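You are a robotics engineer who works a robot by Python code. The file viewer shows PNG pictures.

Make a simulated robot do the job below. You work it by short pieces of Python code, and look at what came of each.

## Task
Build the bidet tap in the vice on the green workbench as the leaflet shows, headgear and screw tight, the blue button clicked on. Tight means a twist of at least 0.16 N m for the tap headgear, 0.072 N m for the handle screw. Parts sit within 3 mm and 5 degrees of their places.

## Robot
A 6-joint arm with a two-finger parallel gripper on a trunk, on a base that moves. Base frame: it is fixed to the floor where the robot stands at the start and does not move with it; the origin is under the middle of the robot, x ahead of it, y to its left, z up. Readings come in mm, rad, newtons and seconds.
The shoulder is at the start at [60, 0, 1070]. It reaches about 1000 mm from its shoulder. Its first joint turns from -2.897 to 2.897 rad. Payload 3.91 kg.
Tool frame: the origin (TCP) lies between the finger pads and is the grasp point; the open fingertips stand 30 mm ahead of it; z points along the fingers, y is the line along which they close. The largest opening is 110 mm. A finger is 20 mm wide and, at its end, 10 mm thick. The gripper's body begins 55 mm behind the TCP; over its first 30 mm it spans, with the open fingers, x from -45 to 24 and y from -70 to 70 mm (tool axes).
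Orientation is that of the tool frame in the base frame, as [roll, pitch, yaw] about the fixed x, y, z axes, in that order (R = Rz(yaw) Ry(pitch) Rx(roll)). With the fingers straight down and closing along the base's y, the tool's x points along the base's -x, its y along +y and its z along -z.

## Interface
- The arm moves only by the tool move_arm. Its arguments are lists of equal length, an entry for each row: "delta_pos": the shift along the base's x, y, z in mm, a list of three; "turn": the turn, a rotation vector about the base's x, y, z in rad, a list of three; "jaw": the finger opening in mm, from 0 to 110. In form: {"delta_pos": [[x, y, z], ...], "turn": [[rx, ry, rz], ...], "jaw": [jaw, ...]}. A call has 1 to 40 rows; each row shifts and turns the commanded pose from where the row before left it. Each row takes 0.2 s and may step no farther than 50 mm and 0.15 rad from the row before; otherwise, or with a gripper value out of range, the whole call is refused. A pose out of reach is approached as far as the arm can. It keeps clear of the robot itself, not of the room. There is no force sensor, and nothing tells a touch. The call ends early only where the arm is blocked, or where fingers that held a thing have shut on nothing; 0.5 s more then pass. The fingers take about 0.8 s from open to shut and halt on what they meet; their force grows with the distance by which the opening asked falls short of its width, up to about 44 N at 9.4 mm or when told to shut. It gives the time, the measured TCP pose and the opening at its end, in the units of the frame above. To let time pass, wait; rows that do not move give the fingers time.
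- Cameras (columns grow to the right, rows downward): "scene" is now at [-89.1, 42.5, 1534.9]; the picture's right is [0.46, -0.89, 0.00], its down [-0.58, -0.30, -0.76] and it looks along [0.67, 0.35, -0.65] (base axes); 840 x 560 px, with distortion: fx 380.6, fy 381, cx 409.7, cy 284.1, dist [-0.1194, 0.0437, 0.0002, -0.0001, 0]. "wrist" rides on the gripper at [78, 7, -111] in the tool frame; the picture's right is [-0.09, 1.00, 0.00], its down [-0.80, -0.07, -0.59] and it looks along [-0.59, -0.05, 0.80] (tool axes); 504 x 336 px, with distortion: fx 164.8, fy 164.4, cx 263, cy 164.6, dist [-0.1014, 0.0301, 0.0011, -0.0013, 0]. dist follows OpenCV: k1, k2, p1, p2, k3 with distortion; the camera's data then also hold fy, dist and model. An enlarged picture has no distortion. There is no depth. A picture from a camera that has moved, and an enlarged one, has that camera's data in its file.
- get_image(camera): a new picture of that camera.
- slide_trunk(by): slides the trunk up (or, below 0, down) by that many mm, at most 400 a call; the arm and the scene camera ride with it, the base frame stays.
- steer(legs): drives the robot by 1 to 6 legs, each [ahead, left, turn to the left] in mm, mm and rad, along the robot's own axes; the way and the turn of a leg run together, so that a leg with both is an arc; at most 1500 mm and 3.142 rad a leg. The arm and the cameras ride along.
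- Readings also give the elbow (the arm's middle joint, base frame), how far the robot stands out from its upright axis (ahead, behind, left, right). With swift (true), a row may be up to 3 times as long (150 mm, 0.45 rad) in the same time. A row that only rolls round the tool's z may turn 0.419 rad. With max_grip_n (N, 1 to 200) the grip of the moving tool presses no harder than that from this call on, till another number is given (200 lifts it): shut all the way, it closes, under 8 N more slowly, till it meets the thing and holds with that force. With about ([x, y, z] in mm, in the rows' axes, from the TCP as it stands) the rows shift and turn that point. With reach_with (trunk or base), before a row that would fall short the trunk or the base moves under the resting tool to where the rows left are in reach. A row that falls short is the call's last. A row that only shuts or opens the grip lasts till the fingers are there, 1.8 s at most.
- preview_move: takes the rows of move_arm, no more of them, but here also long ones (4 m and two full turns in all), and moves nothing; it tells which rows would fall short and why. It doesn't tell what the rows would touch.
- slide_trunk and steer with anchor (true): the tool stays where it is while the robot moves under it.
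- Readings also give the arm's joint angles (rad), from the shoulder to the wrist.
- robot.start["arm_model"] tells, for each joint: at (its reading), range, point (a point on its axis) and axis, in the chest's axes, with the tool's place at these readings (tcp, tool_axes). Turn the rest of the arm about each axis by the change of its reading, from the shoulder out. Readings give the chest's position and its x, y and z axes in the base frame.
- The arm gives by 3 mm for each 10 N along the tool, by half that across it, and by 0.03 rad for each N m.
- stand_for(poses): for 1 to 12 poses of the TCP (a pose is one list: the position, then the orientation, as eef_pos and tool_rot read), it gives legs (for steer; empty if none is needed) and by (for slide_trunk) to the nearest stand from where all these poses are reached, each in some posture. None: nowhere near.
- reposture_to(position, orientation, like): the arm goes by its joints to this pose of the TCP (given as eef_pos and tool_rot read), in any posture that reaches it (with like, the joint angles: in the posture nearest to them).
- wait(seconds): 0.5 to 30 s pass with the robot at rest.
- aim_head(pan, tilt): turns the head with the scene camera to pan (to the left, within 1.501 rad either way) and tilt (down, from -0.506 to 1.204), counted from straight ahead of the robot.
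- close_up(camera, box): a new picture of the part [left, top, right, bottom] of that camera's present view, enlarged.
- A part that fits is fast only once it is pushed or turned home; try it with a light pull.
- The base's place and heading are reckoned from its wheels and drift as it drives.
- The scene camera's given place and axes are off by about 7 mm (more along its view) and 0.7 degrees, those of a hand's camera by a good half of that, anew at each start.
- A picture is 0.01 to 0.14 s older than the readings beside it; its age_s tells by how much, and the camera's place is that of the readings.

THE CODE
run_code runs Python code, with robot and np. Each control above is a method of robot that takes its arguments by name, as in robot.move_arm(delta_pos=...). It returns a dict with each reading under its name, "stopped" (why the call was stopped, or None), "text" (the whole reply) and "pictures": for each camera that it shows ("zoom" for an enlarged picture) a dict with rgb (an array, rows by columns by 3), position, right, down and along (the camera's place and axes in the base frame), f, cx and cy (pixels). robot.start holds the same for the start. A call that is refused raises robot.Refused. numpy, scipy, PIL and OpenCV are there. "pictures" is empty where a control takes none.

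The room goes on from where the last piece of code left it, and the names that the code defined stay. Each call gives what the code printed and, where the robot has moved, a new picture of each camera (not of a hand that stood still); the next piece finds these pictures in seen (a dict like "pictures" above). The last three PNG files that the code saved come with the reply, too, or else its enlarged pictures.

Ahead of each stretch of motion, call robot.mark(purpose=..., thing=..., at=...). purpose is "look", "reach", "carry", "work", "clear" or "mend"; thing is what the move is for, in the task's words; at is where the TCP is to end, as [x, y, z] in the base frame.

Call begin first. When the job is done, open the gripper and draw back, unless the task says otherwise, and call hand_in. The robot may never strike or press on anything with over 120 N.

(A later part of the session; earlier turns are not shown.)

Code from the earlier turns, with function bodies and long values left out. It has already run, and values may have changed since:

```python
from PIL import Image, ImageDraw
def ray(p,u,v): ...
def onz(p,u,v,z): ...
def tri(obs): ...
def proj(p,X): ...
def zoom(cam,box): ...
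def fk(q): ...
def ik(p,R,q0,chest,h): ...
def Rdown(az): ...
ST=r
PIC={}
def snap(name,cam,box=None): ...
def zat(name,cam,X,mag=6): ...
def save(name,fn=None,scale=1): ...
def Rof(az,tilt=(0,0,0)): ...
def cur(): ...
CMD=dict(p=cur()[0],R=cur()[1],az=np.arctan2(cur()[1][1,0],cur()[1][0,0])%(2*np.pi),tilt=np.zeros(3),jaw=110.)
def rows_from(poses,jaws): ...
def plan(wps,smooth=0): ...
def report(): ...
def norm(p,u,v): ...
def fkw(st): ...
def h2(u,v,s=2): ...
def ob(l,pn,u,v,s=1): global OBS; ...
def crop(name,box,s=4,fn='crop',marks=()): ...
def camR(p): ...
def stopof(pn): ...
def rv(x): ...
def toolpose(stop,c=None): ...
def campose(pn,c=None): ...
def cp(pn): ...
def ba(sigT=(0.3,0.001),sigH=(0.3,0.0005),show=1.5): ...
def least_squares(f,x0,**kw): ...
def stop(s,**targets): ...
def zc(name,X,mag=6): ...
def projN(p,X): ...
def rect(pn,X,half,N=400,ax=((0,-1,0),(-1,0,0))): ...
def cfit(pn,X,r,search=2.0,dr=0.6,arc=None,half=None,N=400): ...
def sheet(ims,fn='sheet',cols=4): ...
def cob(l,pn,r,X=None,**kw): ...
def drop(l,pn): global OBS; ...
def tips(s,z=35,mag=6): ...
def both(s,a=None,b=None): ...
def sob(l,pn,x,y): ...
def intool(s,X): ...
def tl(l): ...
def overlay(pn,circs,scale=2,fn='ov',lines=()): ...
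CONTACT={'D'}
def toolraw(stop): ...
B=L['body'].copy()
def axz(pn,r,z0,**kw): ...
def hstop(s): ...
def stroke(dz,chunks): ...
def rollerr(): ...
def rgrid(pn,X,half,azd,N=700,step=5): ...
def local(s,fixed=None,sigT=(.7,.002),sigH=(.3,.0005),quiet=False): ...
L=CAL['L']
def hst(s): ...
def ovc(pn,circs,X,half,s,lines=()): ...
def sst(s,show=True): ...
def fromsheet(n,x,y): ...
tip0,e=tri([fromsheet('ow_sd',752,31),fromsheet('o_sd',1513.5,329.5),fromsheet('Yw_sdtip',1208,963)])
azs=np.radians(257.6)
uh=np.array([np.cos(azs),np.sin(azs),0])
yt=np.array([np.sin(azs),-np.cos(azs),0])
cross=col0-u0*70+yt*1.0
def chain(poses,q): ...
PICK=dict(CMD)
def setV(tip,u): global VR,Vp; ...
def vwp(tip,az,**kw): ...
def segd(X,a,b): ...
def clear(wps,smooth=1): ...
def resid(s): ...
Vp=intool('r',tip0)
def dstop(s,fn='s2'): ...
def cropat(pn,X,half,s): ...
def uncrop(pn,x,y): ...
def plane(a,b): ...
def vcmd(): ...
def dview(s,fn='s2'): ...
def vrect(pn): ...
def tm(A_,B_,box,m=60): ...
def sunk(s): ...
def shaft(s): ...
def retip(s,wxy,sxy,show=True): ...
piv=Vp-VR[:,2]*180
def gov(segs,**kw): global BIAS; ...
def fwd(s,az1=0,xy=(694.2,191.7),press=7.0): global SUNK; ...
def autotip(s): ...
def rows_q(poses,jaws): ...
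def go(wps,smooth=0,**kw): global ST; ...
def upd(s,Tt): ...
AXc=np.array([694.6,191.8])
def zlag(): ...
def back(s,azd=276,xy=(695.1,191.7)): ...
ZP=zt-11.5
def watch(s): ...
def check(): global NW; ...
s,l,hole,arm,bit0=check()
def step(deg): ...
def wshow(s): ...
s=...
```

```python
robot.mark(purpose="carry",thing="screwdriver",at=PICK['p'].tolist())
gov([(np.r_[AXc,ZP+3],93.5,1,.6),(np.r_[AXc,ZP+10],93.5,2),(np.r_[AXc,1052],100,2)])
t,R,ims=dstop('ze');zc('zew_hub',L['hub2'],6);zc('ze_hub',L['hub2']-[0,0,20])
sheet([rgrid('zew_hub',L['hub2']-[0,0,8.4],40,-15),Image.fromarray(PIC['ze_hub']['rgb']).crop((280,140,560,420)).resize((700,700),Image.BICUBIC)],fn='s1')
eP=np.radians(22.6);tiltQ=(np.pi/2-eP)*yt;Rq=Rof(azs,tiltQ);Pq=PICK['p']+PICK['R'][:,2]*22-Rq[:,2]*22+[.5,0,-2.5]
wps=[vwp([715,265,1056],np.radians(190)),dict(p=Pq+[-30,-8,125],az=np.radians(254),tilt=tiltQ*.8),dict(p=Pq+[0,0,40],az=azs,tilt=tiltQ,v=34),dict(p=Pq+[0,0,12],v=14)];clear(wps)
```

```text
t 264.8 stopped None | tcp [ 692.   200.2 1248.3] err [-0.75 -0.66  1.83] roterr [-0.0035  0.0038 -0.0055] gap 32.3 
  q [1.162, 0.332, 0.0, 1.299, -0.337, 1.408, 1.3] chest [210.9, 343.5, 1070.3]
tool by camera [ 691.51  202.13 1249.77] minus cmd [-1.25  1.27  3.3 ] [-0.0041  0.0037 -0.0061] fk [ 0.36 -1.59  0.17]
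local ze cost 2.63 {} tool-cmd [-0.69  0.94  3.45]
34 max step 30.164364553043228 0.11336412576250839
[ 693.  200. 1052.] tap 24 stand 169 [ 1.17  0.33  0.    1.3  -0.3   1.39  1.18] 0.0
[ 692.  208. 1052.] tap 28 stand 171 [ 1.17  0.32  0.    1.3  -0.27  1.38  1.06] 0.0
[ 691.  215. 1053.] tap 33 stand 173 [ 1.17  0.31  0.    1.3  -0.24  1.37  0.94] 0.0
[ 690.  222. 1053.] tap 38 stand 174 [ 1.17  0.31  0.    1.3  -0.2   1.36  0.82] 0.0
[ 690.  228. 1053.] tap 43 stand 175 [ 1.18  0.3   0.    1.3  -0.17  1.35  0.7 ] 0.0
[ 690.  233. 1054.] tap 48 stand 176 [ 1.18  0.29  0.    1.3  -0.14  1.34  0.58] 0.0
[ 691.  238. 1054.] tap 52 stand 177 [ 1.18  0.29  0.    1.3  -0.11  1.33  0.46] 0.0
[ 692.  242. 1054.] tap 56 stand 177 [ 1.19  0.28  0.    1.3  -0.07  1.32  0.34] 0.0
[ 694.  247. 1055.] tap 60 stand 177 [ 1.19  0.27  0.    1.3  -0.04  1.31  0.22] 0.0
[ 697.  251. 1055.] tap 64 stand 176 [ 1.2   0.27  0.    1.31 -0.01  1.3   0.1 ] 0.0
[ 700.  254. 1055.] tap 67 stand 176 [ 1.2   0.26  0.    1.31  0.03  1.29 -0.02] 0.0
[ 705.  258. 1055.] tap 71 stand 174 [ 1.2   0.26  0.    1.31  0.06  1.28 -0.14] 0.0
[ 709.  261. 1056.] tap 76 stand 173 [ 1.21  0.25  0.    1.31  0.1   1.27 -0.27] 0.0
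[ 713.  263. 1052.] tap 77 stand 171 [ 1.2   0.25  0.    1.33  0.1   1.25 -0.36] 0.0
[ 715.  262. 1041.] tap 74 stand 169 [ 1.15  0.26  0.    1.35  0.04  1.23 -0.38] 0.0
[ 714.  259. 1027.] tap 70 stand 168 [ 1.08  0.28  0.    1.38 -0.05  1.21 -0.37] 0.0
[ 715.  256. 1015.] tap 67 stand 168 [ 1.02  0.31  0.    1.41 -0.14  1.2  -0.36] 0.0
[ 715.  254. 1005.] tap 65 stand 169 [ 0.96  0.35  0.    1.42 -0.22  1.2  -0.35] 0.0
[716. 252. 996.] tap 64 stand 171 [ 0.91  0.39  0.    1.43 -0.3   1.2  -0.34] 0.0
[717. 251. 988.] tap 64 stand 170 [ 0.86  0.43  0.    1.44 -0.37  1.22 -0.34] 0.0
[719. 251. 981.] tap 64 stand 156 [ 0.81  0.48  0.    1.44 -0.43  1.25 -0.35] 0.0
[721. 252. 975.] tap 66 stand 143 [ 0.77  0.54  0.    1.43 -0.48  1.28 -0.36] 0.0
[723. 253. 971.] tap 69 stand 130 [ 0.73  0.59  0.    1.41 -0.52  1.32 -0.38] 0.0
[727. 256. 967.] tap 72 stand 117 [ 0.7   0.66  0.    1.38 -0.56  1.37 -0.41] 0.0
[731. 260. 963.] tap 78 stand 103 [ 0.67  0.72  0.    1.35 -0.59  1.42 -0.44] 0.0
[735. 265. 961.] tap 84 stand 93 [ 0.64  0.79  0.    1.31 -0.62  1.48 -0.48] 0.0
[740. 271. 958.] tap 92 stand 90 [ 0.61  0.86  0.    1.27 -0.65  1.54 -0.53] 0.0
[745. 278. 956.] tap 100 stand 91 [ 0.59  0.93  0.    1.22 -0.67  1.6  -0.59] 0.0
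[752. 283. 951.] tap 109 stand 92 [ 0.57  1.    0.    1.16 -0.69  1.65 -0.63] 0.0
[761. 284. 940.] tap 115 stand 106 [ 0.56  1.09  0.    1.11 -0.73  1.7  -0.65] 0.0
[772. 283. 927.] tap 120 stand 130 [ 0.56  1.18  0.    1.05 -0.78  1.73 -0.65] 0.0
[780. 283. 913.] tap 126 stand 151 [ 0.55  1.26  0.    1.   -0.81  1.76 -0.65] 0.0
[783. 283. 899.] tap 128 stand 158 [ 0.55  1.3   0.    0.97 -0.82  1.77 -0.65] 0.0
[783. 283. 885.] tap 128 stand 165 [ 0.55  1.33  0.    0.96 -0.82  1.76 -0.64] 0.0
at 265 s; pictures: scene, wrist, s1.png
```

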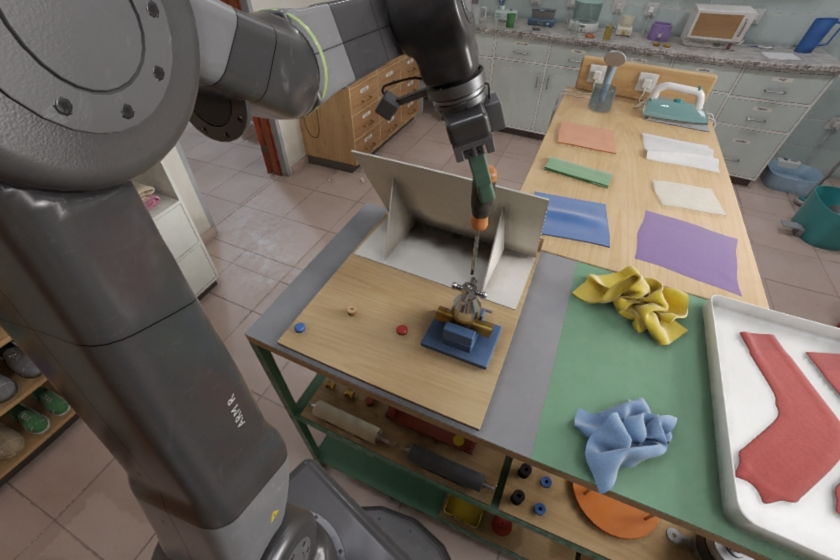

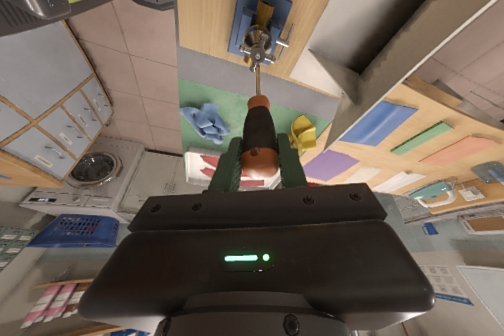

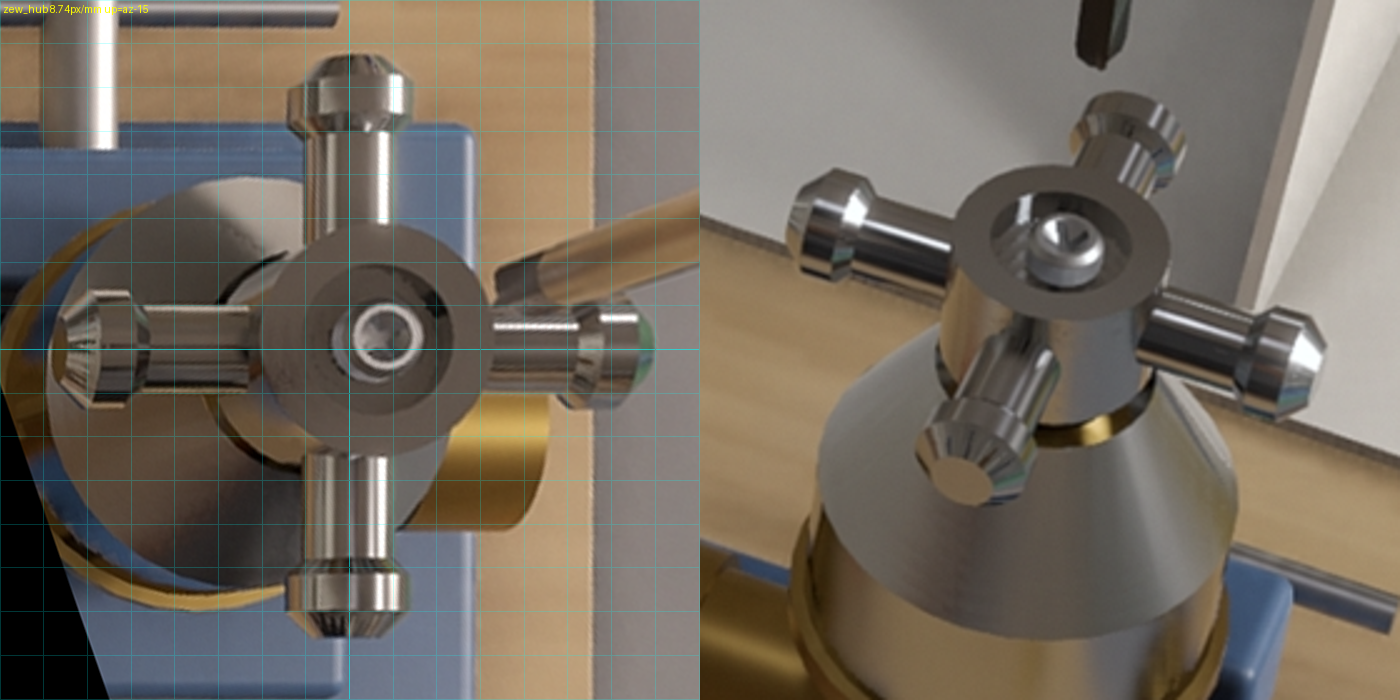

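```python
wps[0]=vwp([725,278,1054],np.radians(185))
go(wps,smooth=1)
CONTACT.add('pa');t,R=tips('pa',z=35,mag=3);zc('pa_sd',cross+uh*60,5);zc('paw_holder',L['holder']);zc('paw_red',L['red']);zc('paw_blue',L['blue'])
ims=[cob('holder','paw_holder',11,dr=.1,search=4),cob('red','paw_red',9.05,dr=.1,search=4),cob('blue','paw_blue',9.05,dr=.1,search=4),cob('holder','pa_sd',11,dr=.1)];cob('red','pa_sd',9.05,dr=.1);sheet(ims)
t,R=local('pa');t0_,R0_=toolpose('r')
for n,x,x0 in (('grip',piv,piv),('tip',Vp,intool('r',tip0)),('finger',[-10,0,30],[-10,0,30]),('box',[-45,0,-55],[-45,0,-55])): print(n,(t+R@x).round(1),(t0_+R0_@x0).round(1))
save('pa_sd')
```

```text
t 272.4 stopped None | tcp [821.3 473.1 906.1] err [-2.47  0.29  1.91] roterr [ 0.005  -0.0065  0.0047] gap 32.3 
  q [0.553, 1.311, 0.0, 0.986, -0.815, 1.742, -0.627] chest [211.9, 344.4, 1069.4]
tool by camera [823.36 473.23 907.64] minus cmd [-0.41  0.42  3.45] [ 0.0056 -0.0059  0.0014] fk [-1.26 -0.18 -2.16]
local pa cost 3.54 {} tool-cmd [-1.3   0.82  2.42]
grip [819.4 460.  896.6] [819.7 460.1 883.9]
tip [782.  284.3 886.5] [782.7 284.5 875.4]
finger [817.5 450.4 885.7] [817.7 450.3 873.3]
box [837.  540.3 886.7] [837.5 540.  872.1]
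at 272 s; pictures: scene, wrist, sheet.png, pa_sd.png
```

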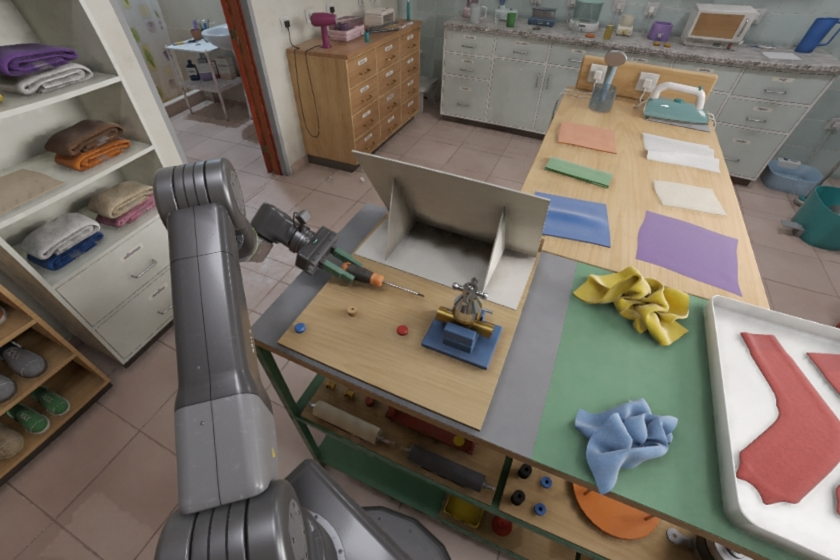

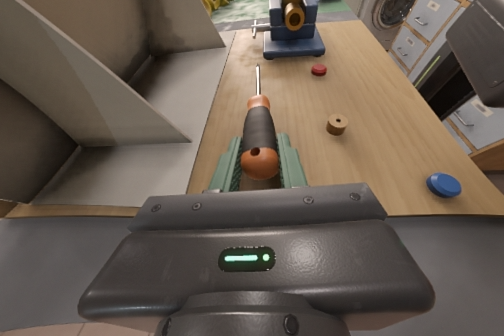

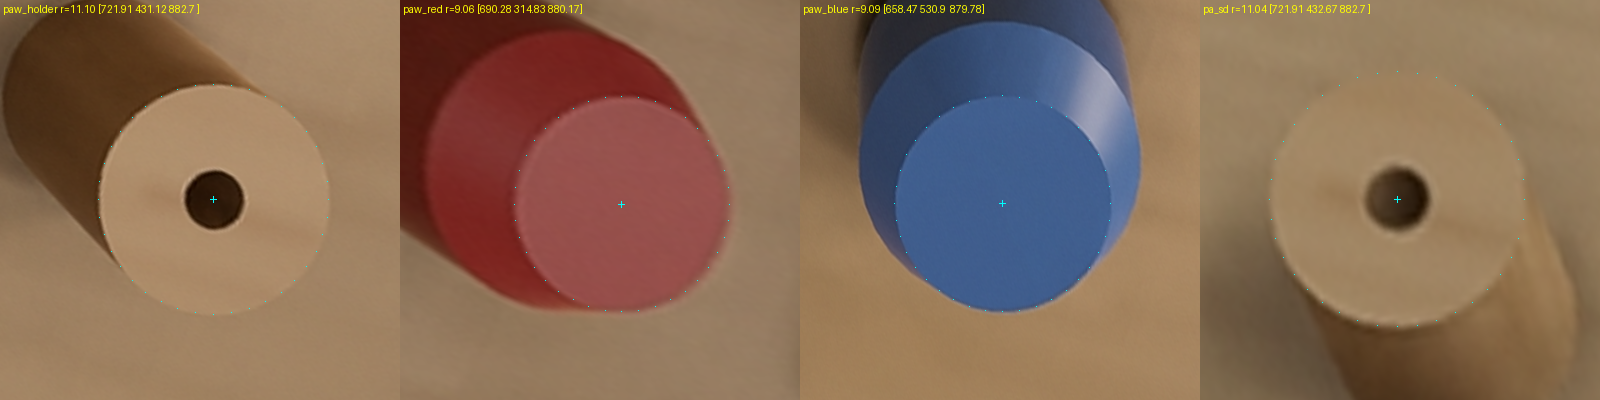

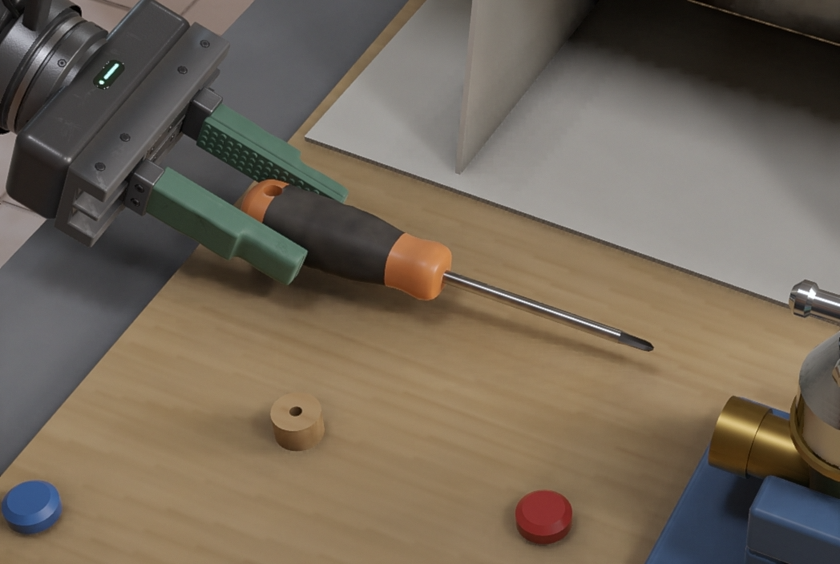

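```python
go(dict(p=CMD['p']+[0,0,-12.5],n=3))
robot.mark(purpose="clear",thing="screwdriver",at=(CMD['p']+[0,0,45]).tolist())
go([dict(jaw=52,n=3),dict(p=CMD['p']+[0,0,42],v=21)])
bl=L['blue'].copy();OFF=np.array([-1.5,.2,2.8])
robot.mark(purpose="reach",thing="blue button",at=[bl[0],bl[1],903])
go([dict(p=CMD['p']+[-25,8,28],tilt=tiltQ*.82,jaw=46),dict(p=np.array([bl[0]+3,bl[1],950])-OFF,az=np.radians(268),tilt=tiltQ*.04),dict(p=np.array([bl[0],bl[1],918])-OFF,az=np.radians(270),tilt=[0,0,0],v=16)],smooth=1)
t,R=tips('ba',z=40);both('ba');zc('ba_sd',cross+uh*60,5)
ims=[cob('blue','baw_tip',9.02,dr=.1,search=3)];Y=cfit('baw_tip',bl,9.02,dr=.2,search=3);print(intool('ba',Y[0]),Y[1])
overlay('rw_blue',[(bl,9),(bl-[0,0,2.5],12),(bl-[0,0,7.5],12)],scale=2,fn='ov');save('ba_sd')
```

```text
t 273.4 stopped None | tcp [823.2 474.1 894.5] err [-0.57  1.29  2.81] roterr [ 0.0071 -0.0066  0.0038] gap 32.3 
  q [0.553, 1.332, 0.0, 0.977, -0.813, 1.733, -0.618] chest [212.0, 344.4, 1069.4]
t 275.3 stopped None | tcp [821.6 473.1 936.4] err [-2.17  0.29  2.71] roterr [ 0.0096 -0.0044  0.0014] gap 52.3 
  q [0.555, 1.258, 0.0, 1.0, -0.82, 1.768, -0.656] chest [211.9, 344.4, 1069.3]
t 278.6 stopped None | tcp [657.7 530.5 917.4] err [-2.62 -0.47  2.2 ] roterr [ 0.003  -0.0036  0.0028] gap 46.4 
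  q [0.559, 0.698, 0.0, 1.745, 0.002, 0.693, -1.112] chest [210.4, 344.2, 1070.0]
tool by camera [657.66 530.02 917.68] minus cmd [-2.66 -0.94  2.48] [ 0.0035 -0.001   0.0046] fk [-0.07 -0.37  0.59]
[-1.35072151 -1.06762413 38.09298767] 8.98622063660596
at 279 s; pictures: scene, wrist, both.png, ov.png, ba_sd.png
```

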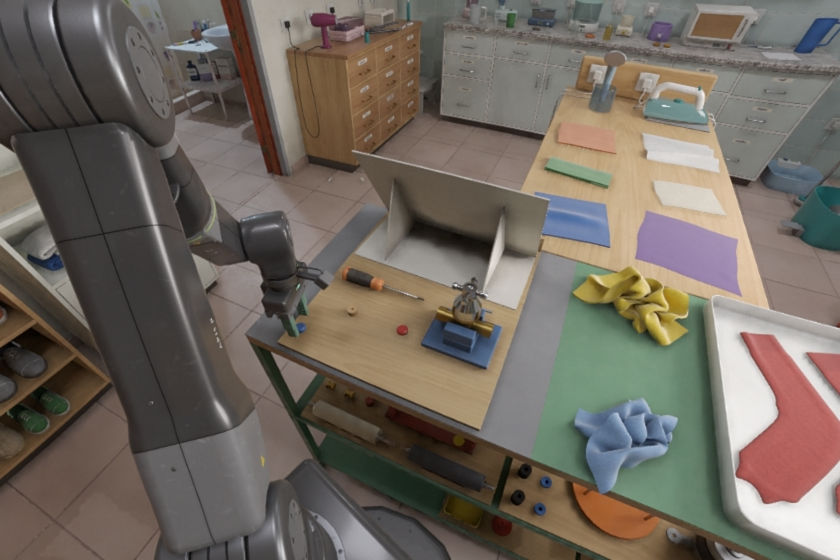

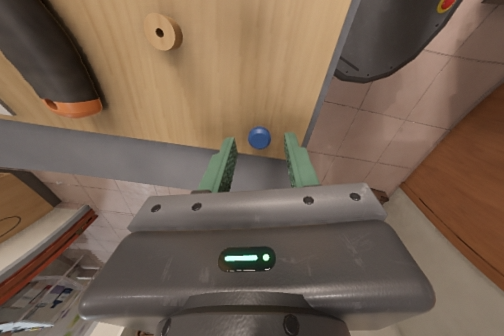

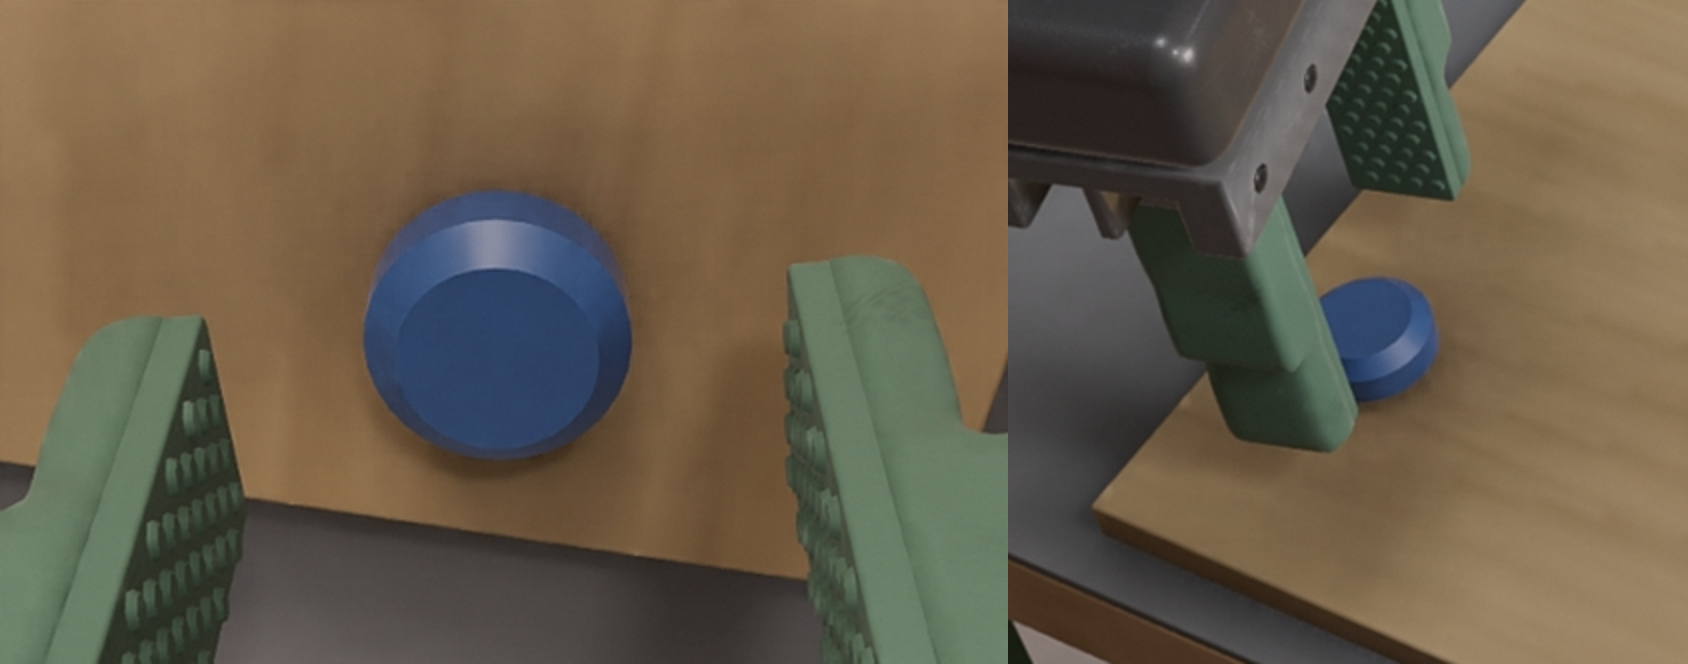

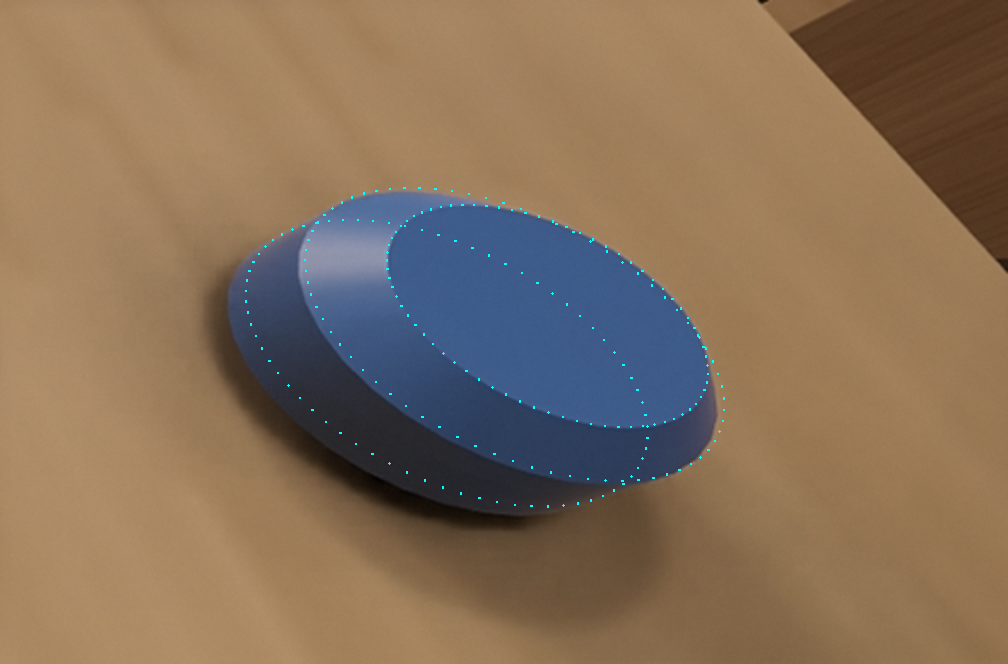

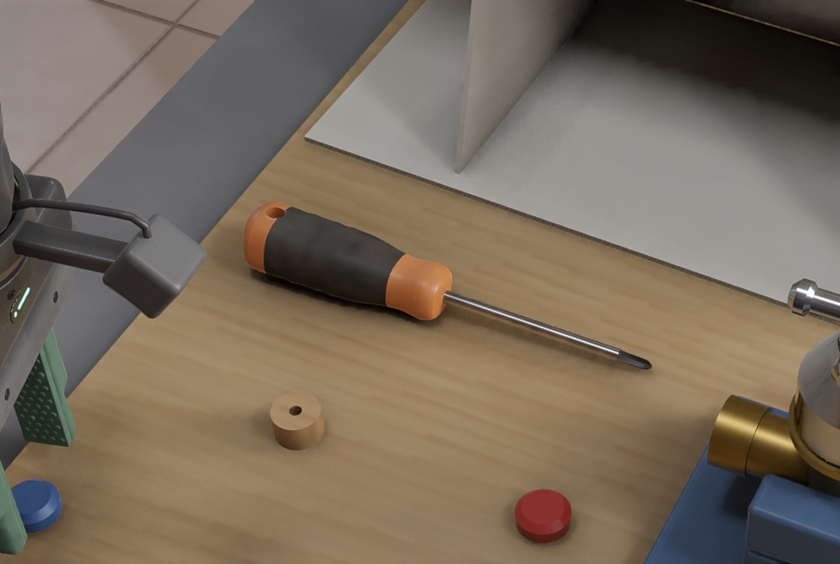

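```python
zc('baw_holder',L['holder']);cob('holder','baw_holder',11,dr=.1,search=3);t,R=local('ba');e=intool('ba',bl);print(e)
d=R@[e[0],e[1],0];d[2]=-(e[2]-22.5)
go(dict(p=CMD['p']+d,jaw=36,n=3))
t,R=tips('bb',z=28);Y=cfit('bbw_tip',bl,9.02,dr=.2,search=3);e=intool('bb',Y[0]);print(e,Y[1]);assert np.linalg.norm(e[:2])<1.8 and abs(Y[1]-9.02)<.15
go(dict(jaw=0),max_grip_n=22);assert 21<ST['finger_gap']<25
Hb=np.array([693.6,192.6,1024.45]);OFF=np.array([-1.3,0,2.8])
robot.mark(purpose="carry",thing="blue button",at=[Hb[0],Hb[1],1056])
p0=CMD['p'].copy()
go([dict(p=p0+[0,0,45],v=23),dict(p=[684,290,1075],az=np.radians(312)),dict(p=np.array([Hb[0],Hb[1],1084])-OFF,az=np.radians(330),v=34),dict(p=np.array([Hb[0],Hb[1],1064])-OFF,v=8)],smooth=1)
def bst(s):
    CONTACT.add(s);t,R=tips(s,z=36);zc(s+'w_red',L['red']);zc(s+'_red',L['red']);zc(s+'w_fl',B+R[:,0]*12,5);zc(s+'w_holder',L['holder'])
    cob('red',s+'w_red',9.05,dr=.1,search=3);cob('holder',s+'w_holder',11,dr=.1,search=3);cob('red',s+'_red',9.05,dr=.1);cob('sh',s+'_tip',26.05,dr=.05,arc=[(180,360)])
    ims=[cob('sh',s+'w_fl',26.05,dr=.05,arc=[(-20,65),(95,160)])];t,R=local(s,quiet=True)
    ims+=[cob('b'+s,s+'w_tip',9.02,X=t+R@[0,0,22.5],dr=.1),cob('b'+s,s+'_tip',9.02,X=t+R@[0,0,22.5],dr=.1)]
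    t,R=local(s);print('button top - hub top',(L['b'+s]-Hb).round(2),'in tool',intool(s,L['b'+s]).round(2));both(s);sheet(ims);return t,R
t,R=bst('bc')
```

```text
local ba cost 2.21 {} tool-cmd [-2.52 -1.25  2.88]
[-1.41865009 -1.00105697 38.30238645]
t 279.6 stopped None | tcp [659.5 533.3 901.6] err [-1.81  0.91  2.2 ] roterr [ 0.003  -0.0016  0.0028] gap 35.9 
  q [0.557, 0.735, 0.0, 1.745, 0.002, 0.656, -1.11] chest [210.5, 344.3, 1070.0]
tool by camera [658.19 530.4  902.1 ] minus cmd [-3.12 -1.99  2.7 ] [ 0.0026 -0.0001  0.0016] fk [0.7  0.93 0.14]
[ 0.2541736  -0.04988566 22.37688146] 8.999369019139532
t 281.3 stopped None | tcp [659.9 533.4 902. ] err [-1.41  1.01  2.6 ] roterr [ 0.001   0.0006 -0.0002] gap 23.0 
  q [0.557, 0.737, 0.0, 1.74, 0.005, 0.665, -1.114] chest [210.3, 344.3, 1070.0]
t 285.3 stopped None | tcp [ 694.1  192.6 1064.6] err [-0.8  0.   3.4] roterr [ 0.0092  0.0027 -0.0054] gap 23.0 
  q [1.311, 0.55, 0.0, 1.44, 0.005, 1.157, -2.906] chest [209.9, 343.2, 1070.3]
tool by camera [ 693.27  192.53 1064.72] minus cmd [-1.63 -0.07  3.52] [ 0.0067  0.0034 -0.0064] fk [-1.51  0.04  0.11]
local bc cost 1.32 {'bbc': array([ 694.01,  193.03, 1042.69])} tool-cmd [-1.6   0.67  3.46]
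button top - hub top [ 0.41  0.43 18.24] in tool [ 0.86 -0.07 21.96]
at 285 s; pictures: scene, wrist, both.png, sheet.png
```

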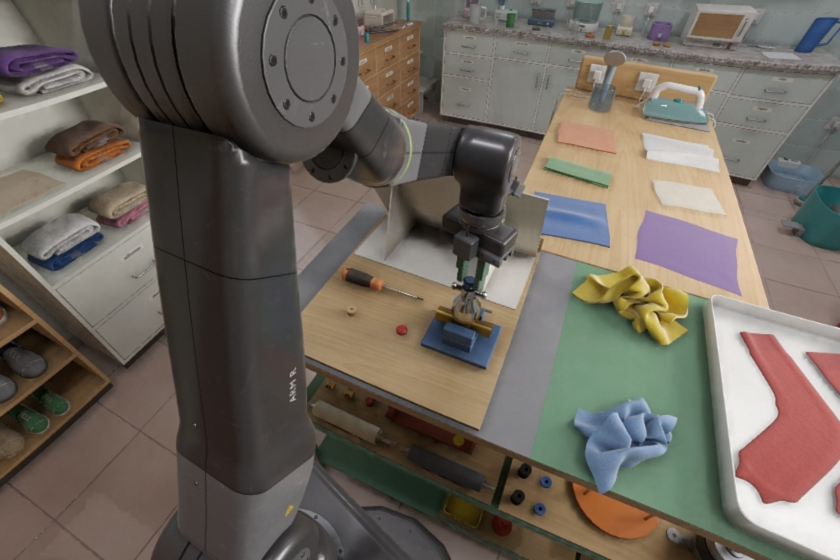

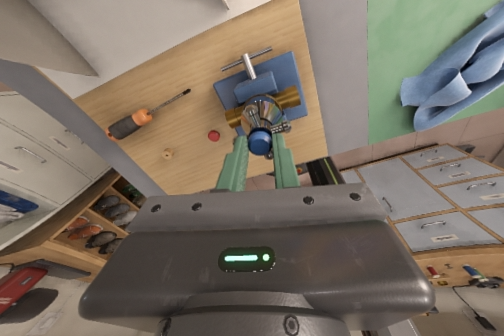

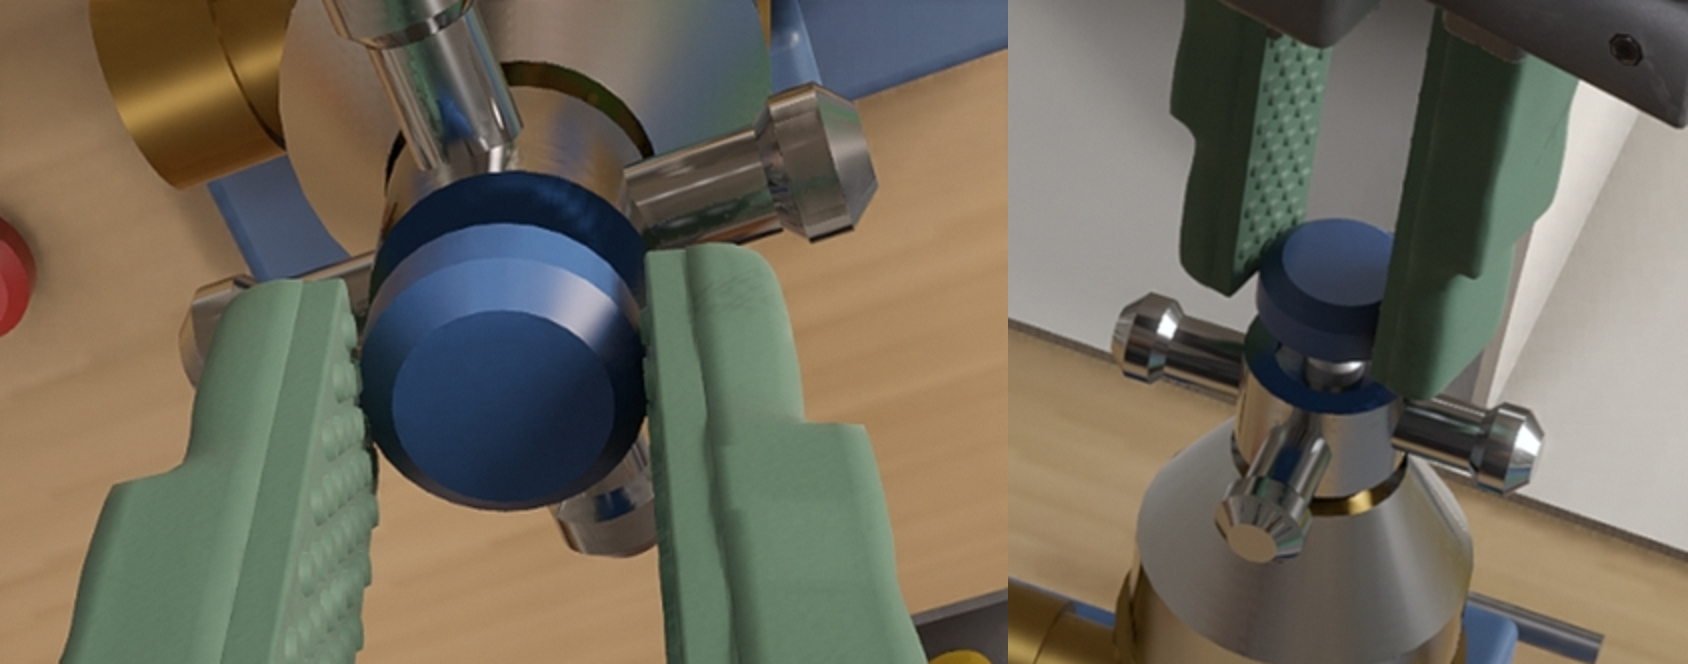

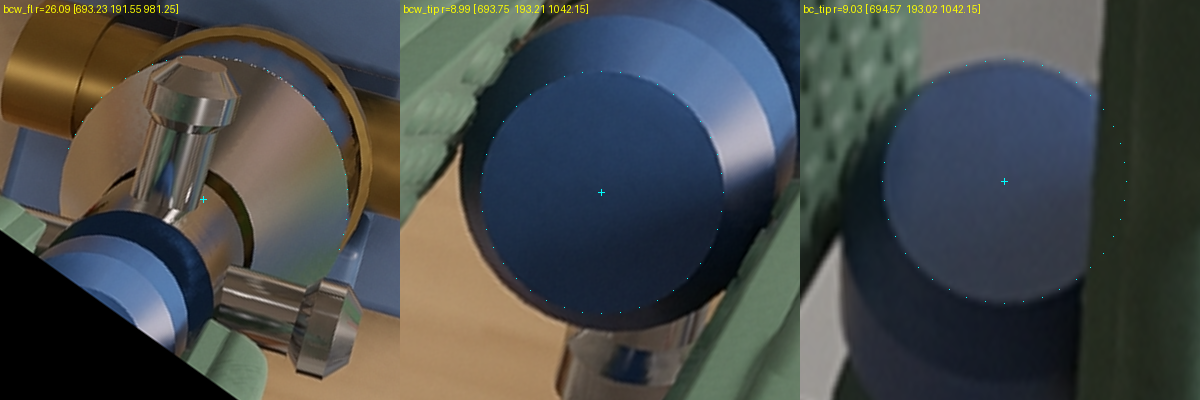

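```python
cob('hub3','bcw_tip',12.95,X=Hb,dr=.1,arc=[(-10,130)]);cob('hub3','bc_tip',12.95,X=Hb,dr=.1,arc=[(160,300)]);print(tl('hub3'))
Hn=tl('hub3')[0];assert np.linalg.norm(Hn-Hb)<1.2;Hb=(Hb+2*Hn)/3
d=(Hb-L['bbc']);d[2]=0;p0=CMD['p']+d*.7;print(d)
go([dict(p=p0+[0,0,-3]),dict(p=p0+[0,0,-9.2],n=3)])
t,R=bst('bd')
```

```text
(array([ 693.20620934,  192.86411872, 1024.44401419]), [0.04, 0.04])
[-0.67342297 -0.25181113  0.        ]
t 286.3 stopped None | tcp [ 692.1  192.  1056.9] err [-2.33 -0.42  4.9 ] roterr [ 0.0078  0.0024 -0.0034] gap 23.0 
  q [1.312, 0.559, 0.0, 1.452, 0.005, 1.134, -2.908] chest [209.8, 343.3, 1070.4]
tool by camera [ 694.23  191.54 1056.9 ] minus cmd [-0.2  -0.89  4.9 ] [ 0.0059  0.0005 -0.0048] fk [-2.95  0.73  0.05]
local bd cost 5.37 {'bbd': array([ 693.19,  192.48, 1034.92])} tool-cmd [-1.83  0.21  5.22]
button top - hub top [-0.14 -0.29 10.48] in tool [ 0.67 -0.09 22.3 ]
at 286 s; pictures: scene, wrist, both.png, sheet.png
```

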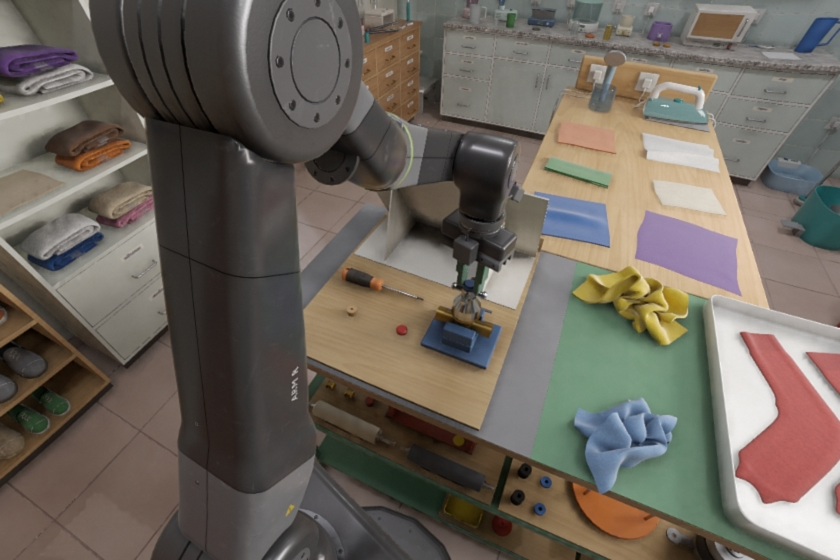

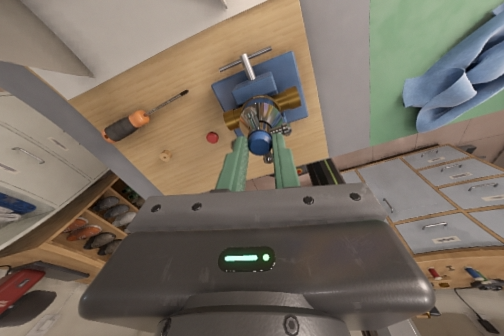

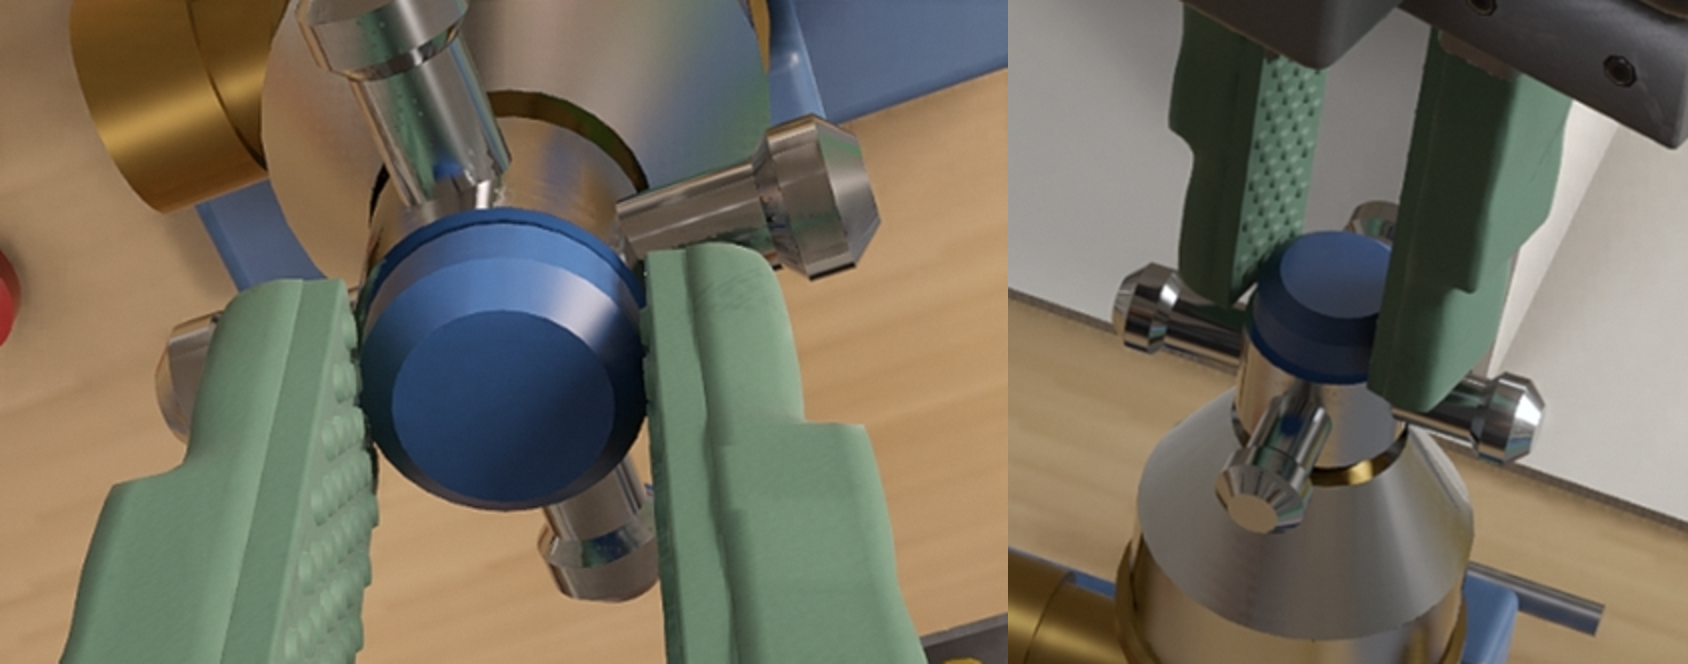

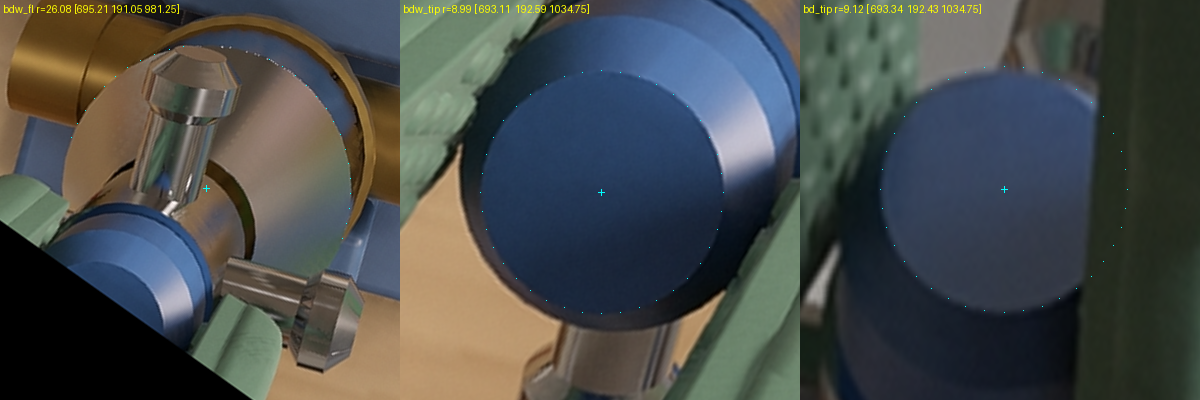

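```python
robot.mark(purpose="work",thing="blue button",at=[693.3,192.8,1055.5])
go(dict(p=[694.6,192.5,1047.0],n=5))
bst('be')
```

```text
t 287.5 stopped None | tcp [ 692.3  193.3 1054.7] err [-2.3  0.8  7.7] roterr [ 0.0061  0.0034 -0.0034] gap 23.0 
  q [1.311, 0.562, 0.0, 1.452, 0.003, 1.131, -2.906] chest [209.2, 343.3, 1070.0]
tool by camera [ 693.59  192.26 1054.34] minus cmd [-1.01 -0.24  7.34] [ 0.0054  0.0015 -0.0044] fk [-2.2  -0.08  1.26]
local be cost 3.31 {'bbe': array([ 693.43,  192.72, 1033.41])} tool-cmd [-2.08  0.7   7.91]
button top - hub top [ 0.1  -0.06  8.97] in tool [ 1.12  0.03 21.49]
at 288 s; pictures: scene, wrist, both.png, sheet.png
```

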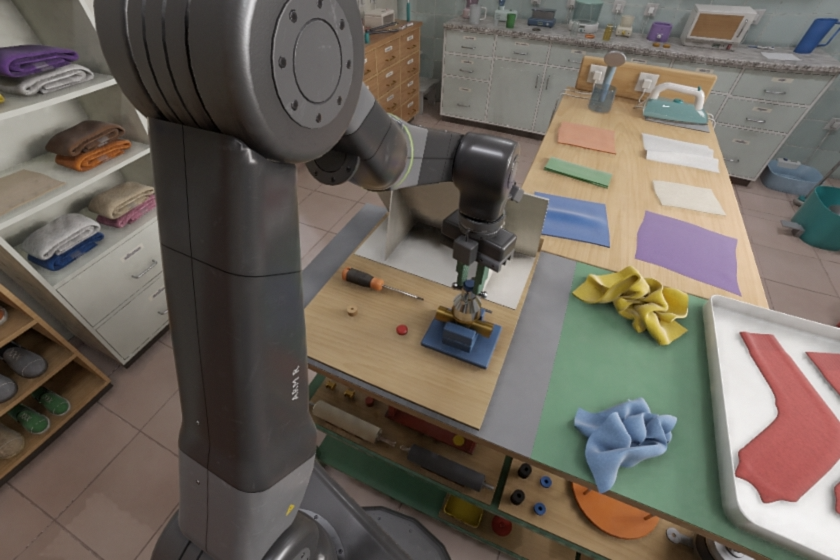

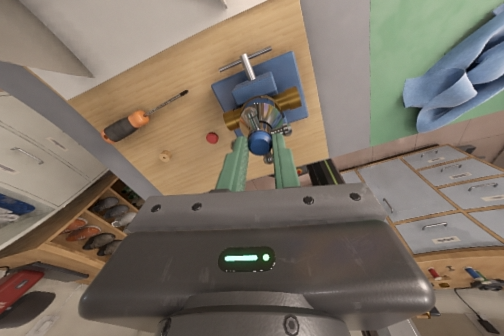

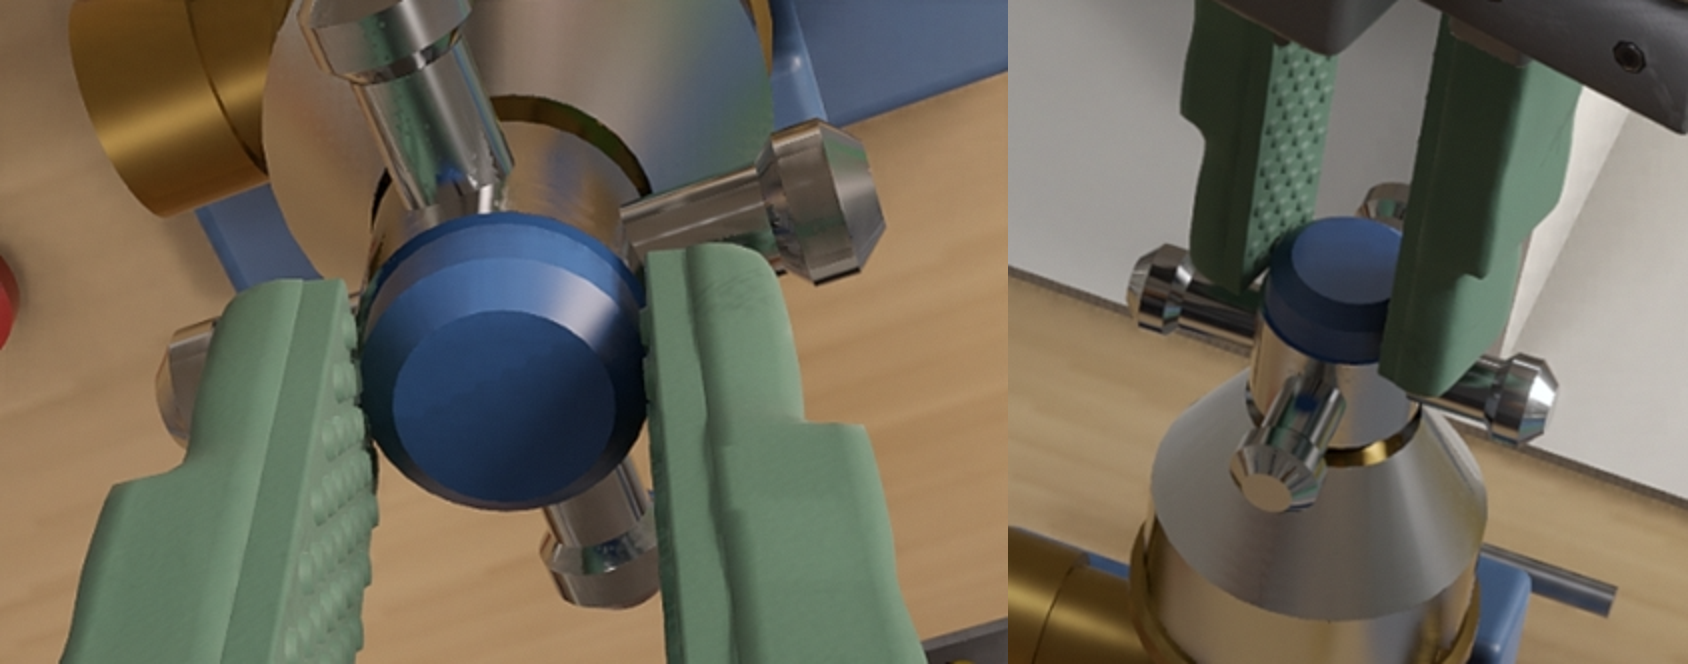

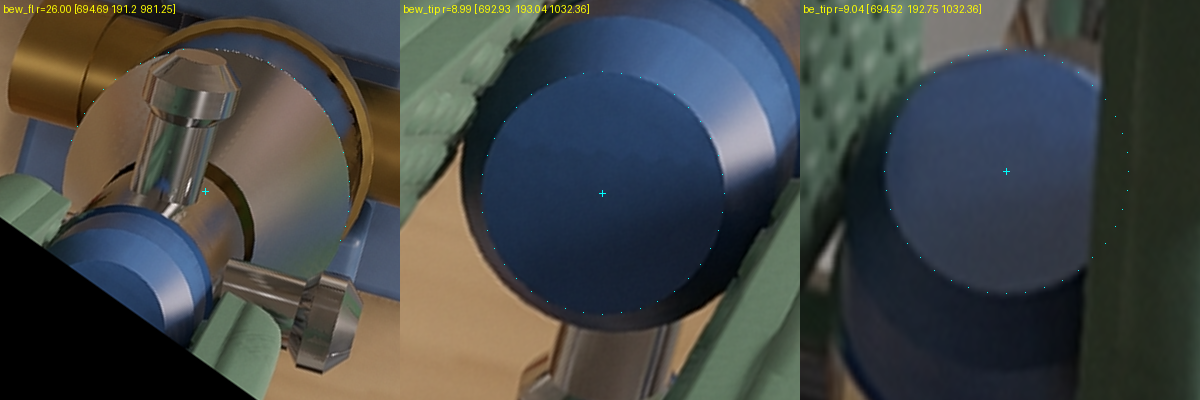

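```python
robot.mark(purpose="work",thing="blue button",at=[693.3,192.8,1056])
go(dict(p=[694.6,192.5,1053.2],n=4))
bst('bf')
```

```text
t 288.5 stopped None | tcp [ 692.5  193.3 1054.7] err [-2.1  0.8  1.5] roterr [ 0.005   0.0075 -0.0054] gap 23.0 
  q [1.311, 0.562, 0.0, 1.45, 0.003, 1.134, -2.904] chest [210.1, 343.5, 1069.1]
tool by camera [ 693.13  192.61 1055.47] minus cmd [-1.47  0.11  2.27] [ 0.0063  0.0059 -0.0051] fk [-0.66 -0.33 -0.55]
local bf cost 1.91 {'bbf': array([ 693.34,  192.82, 1033.56])} tool-cmd [-1.88  0.64  2.26]
button top - hub top [0.   0.05 9.11] in tool [ 0.85 -0.01 21.9 ]
at 289 s; pictures: scene, wrist, both.png, sheet.png
```

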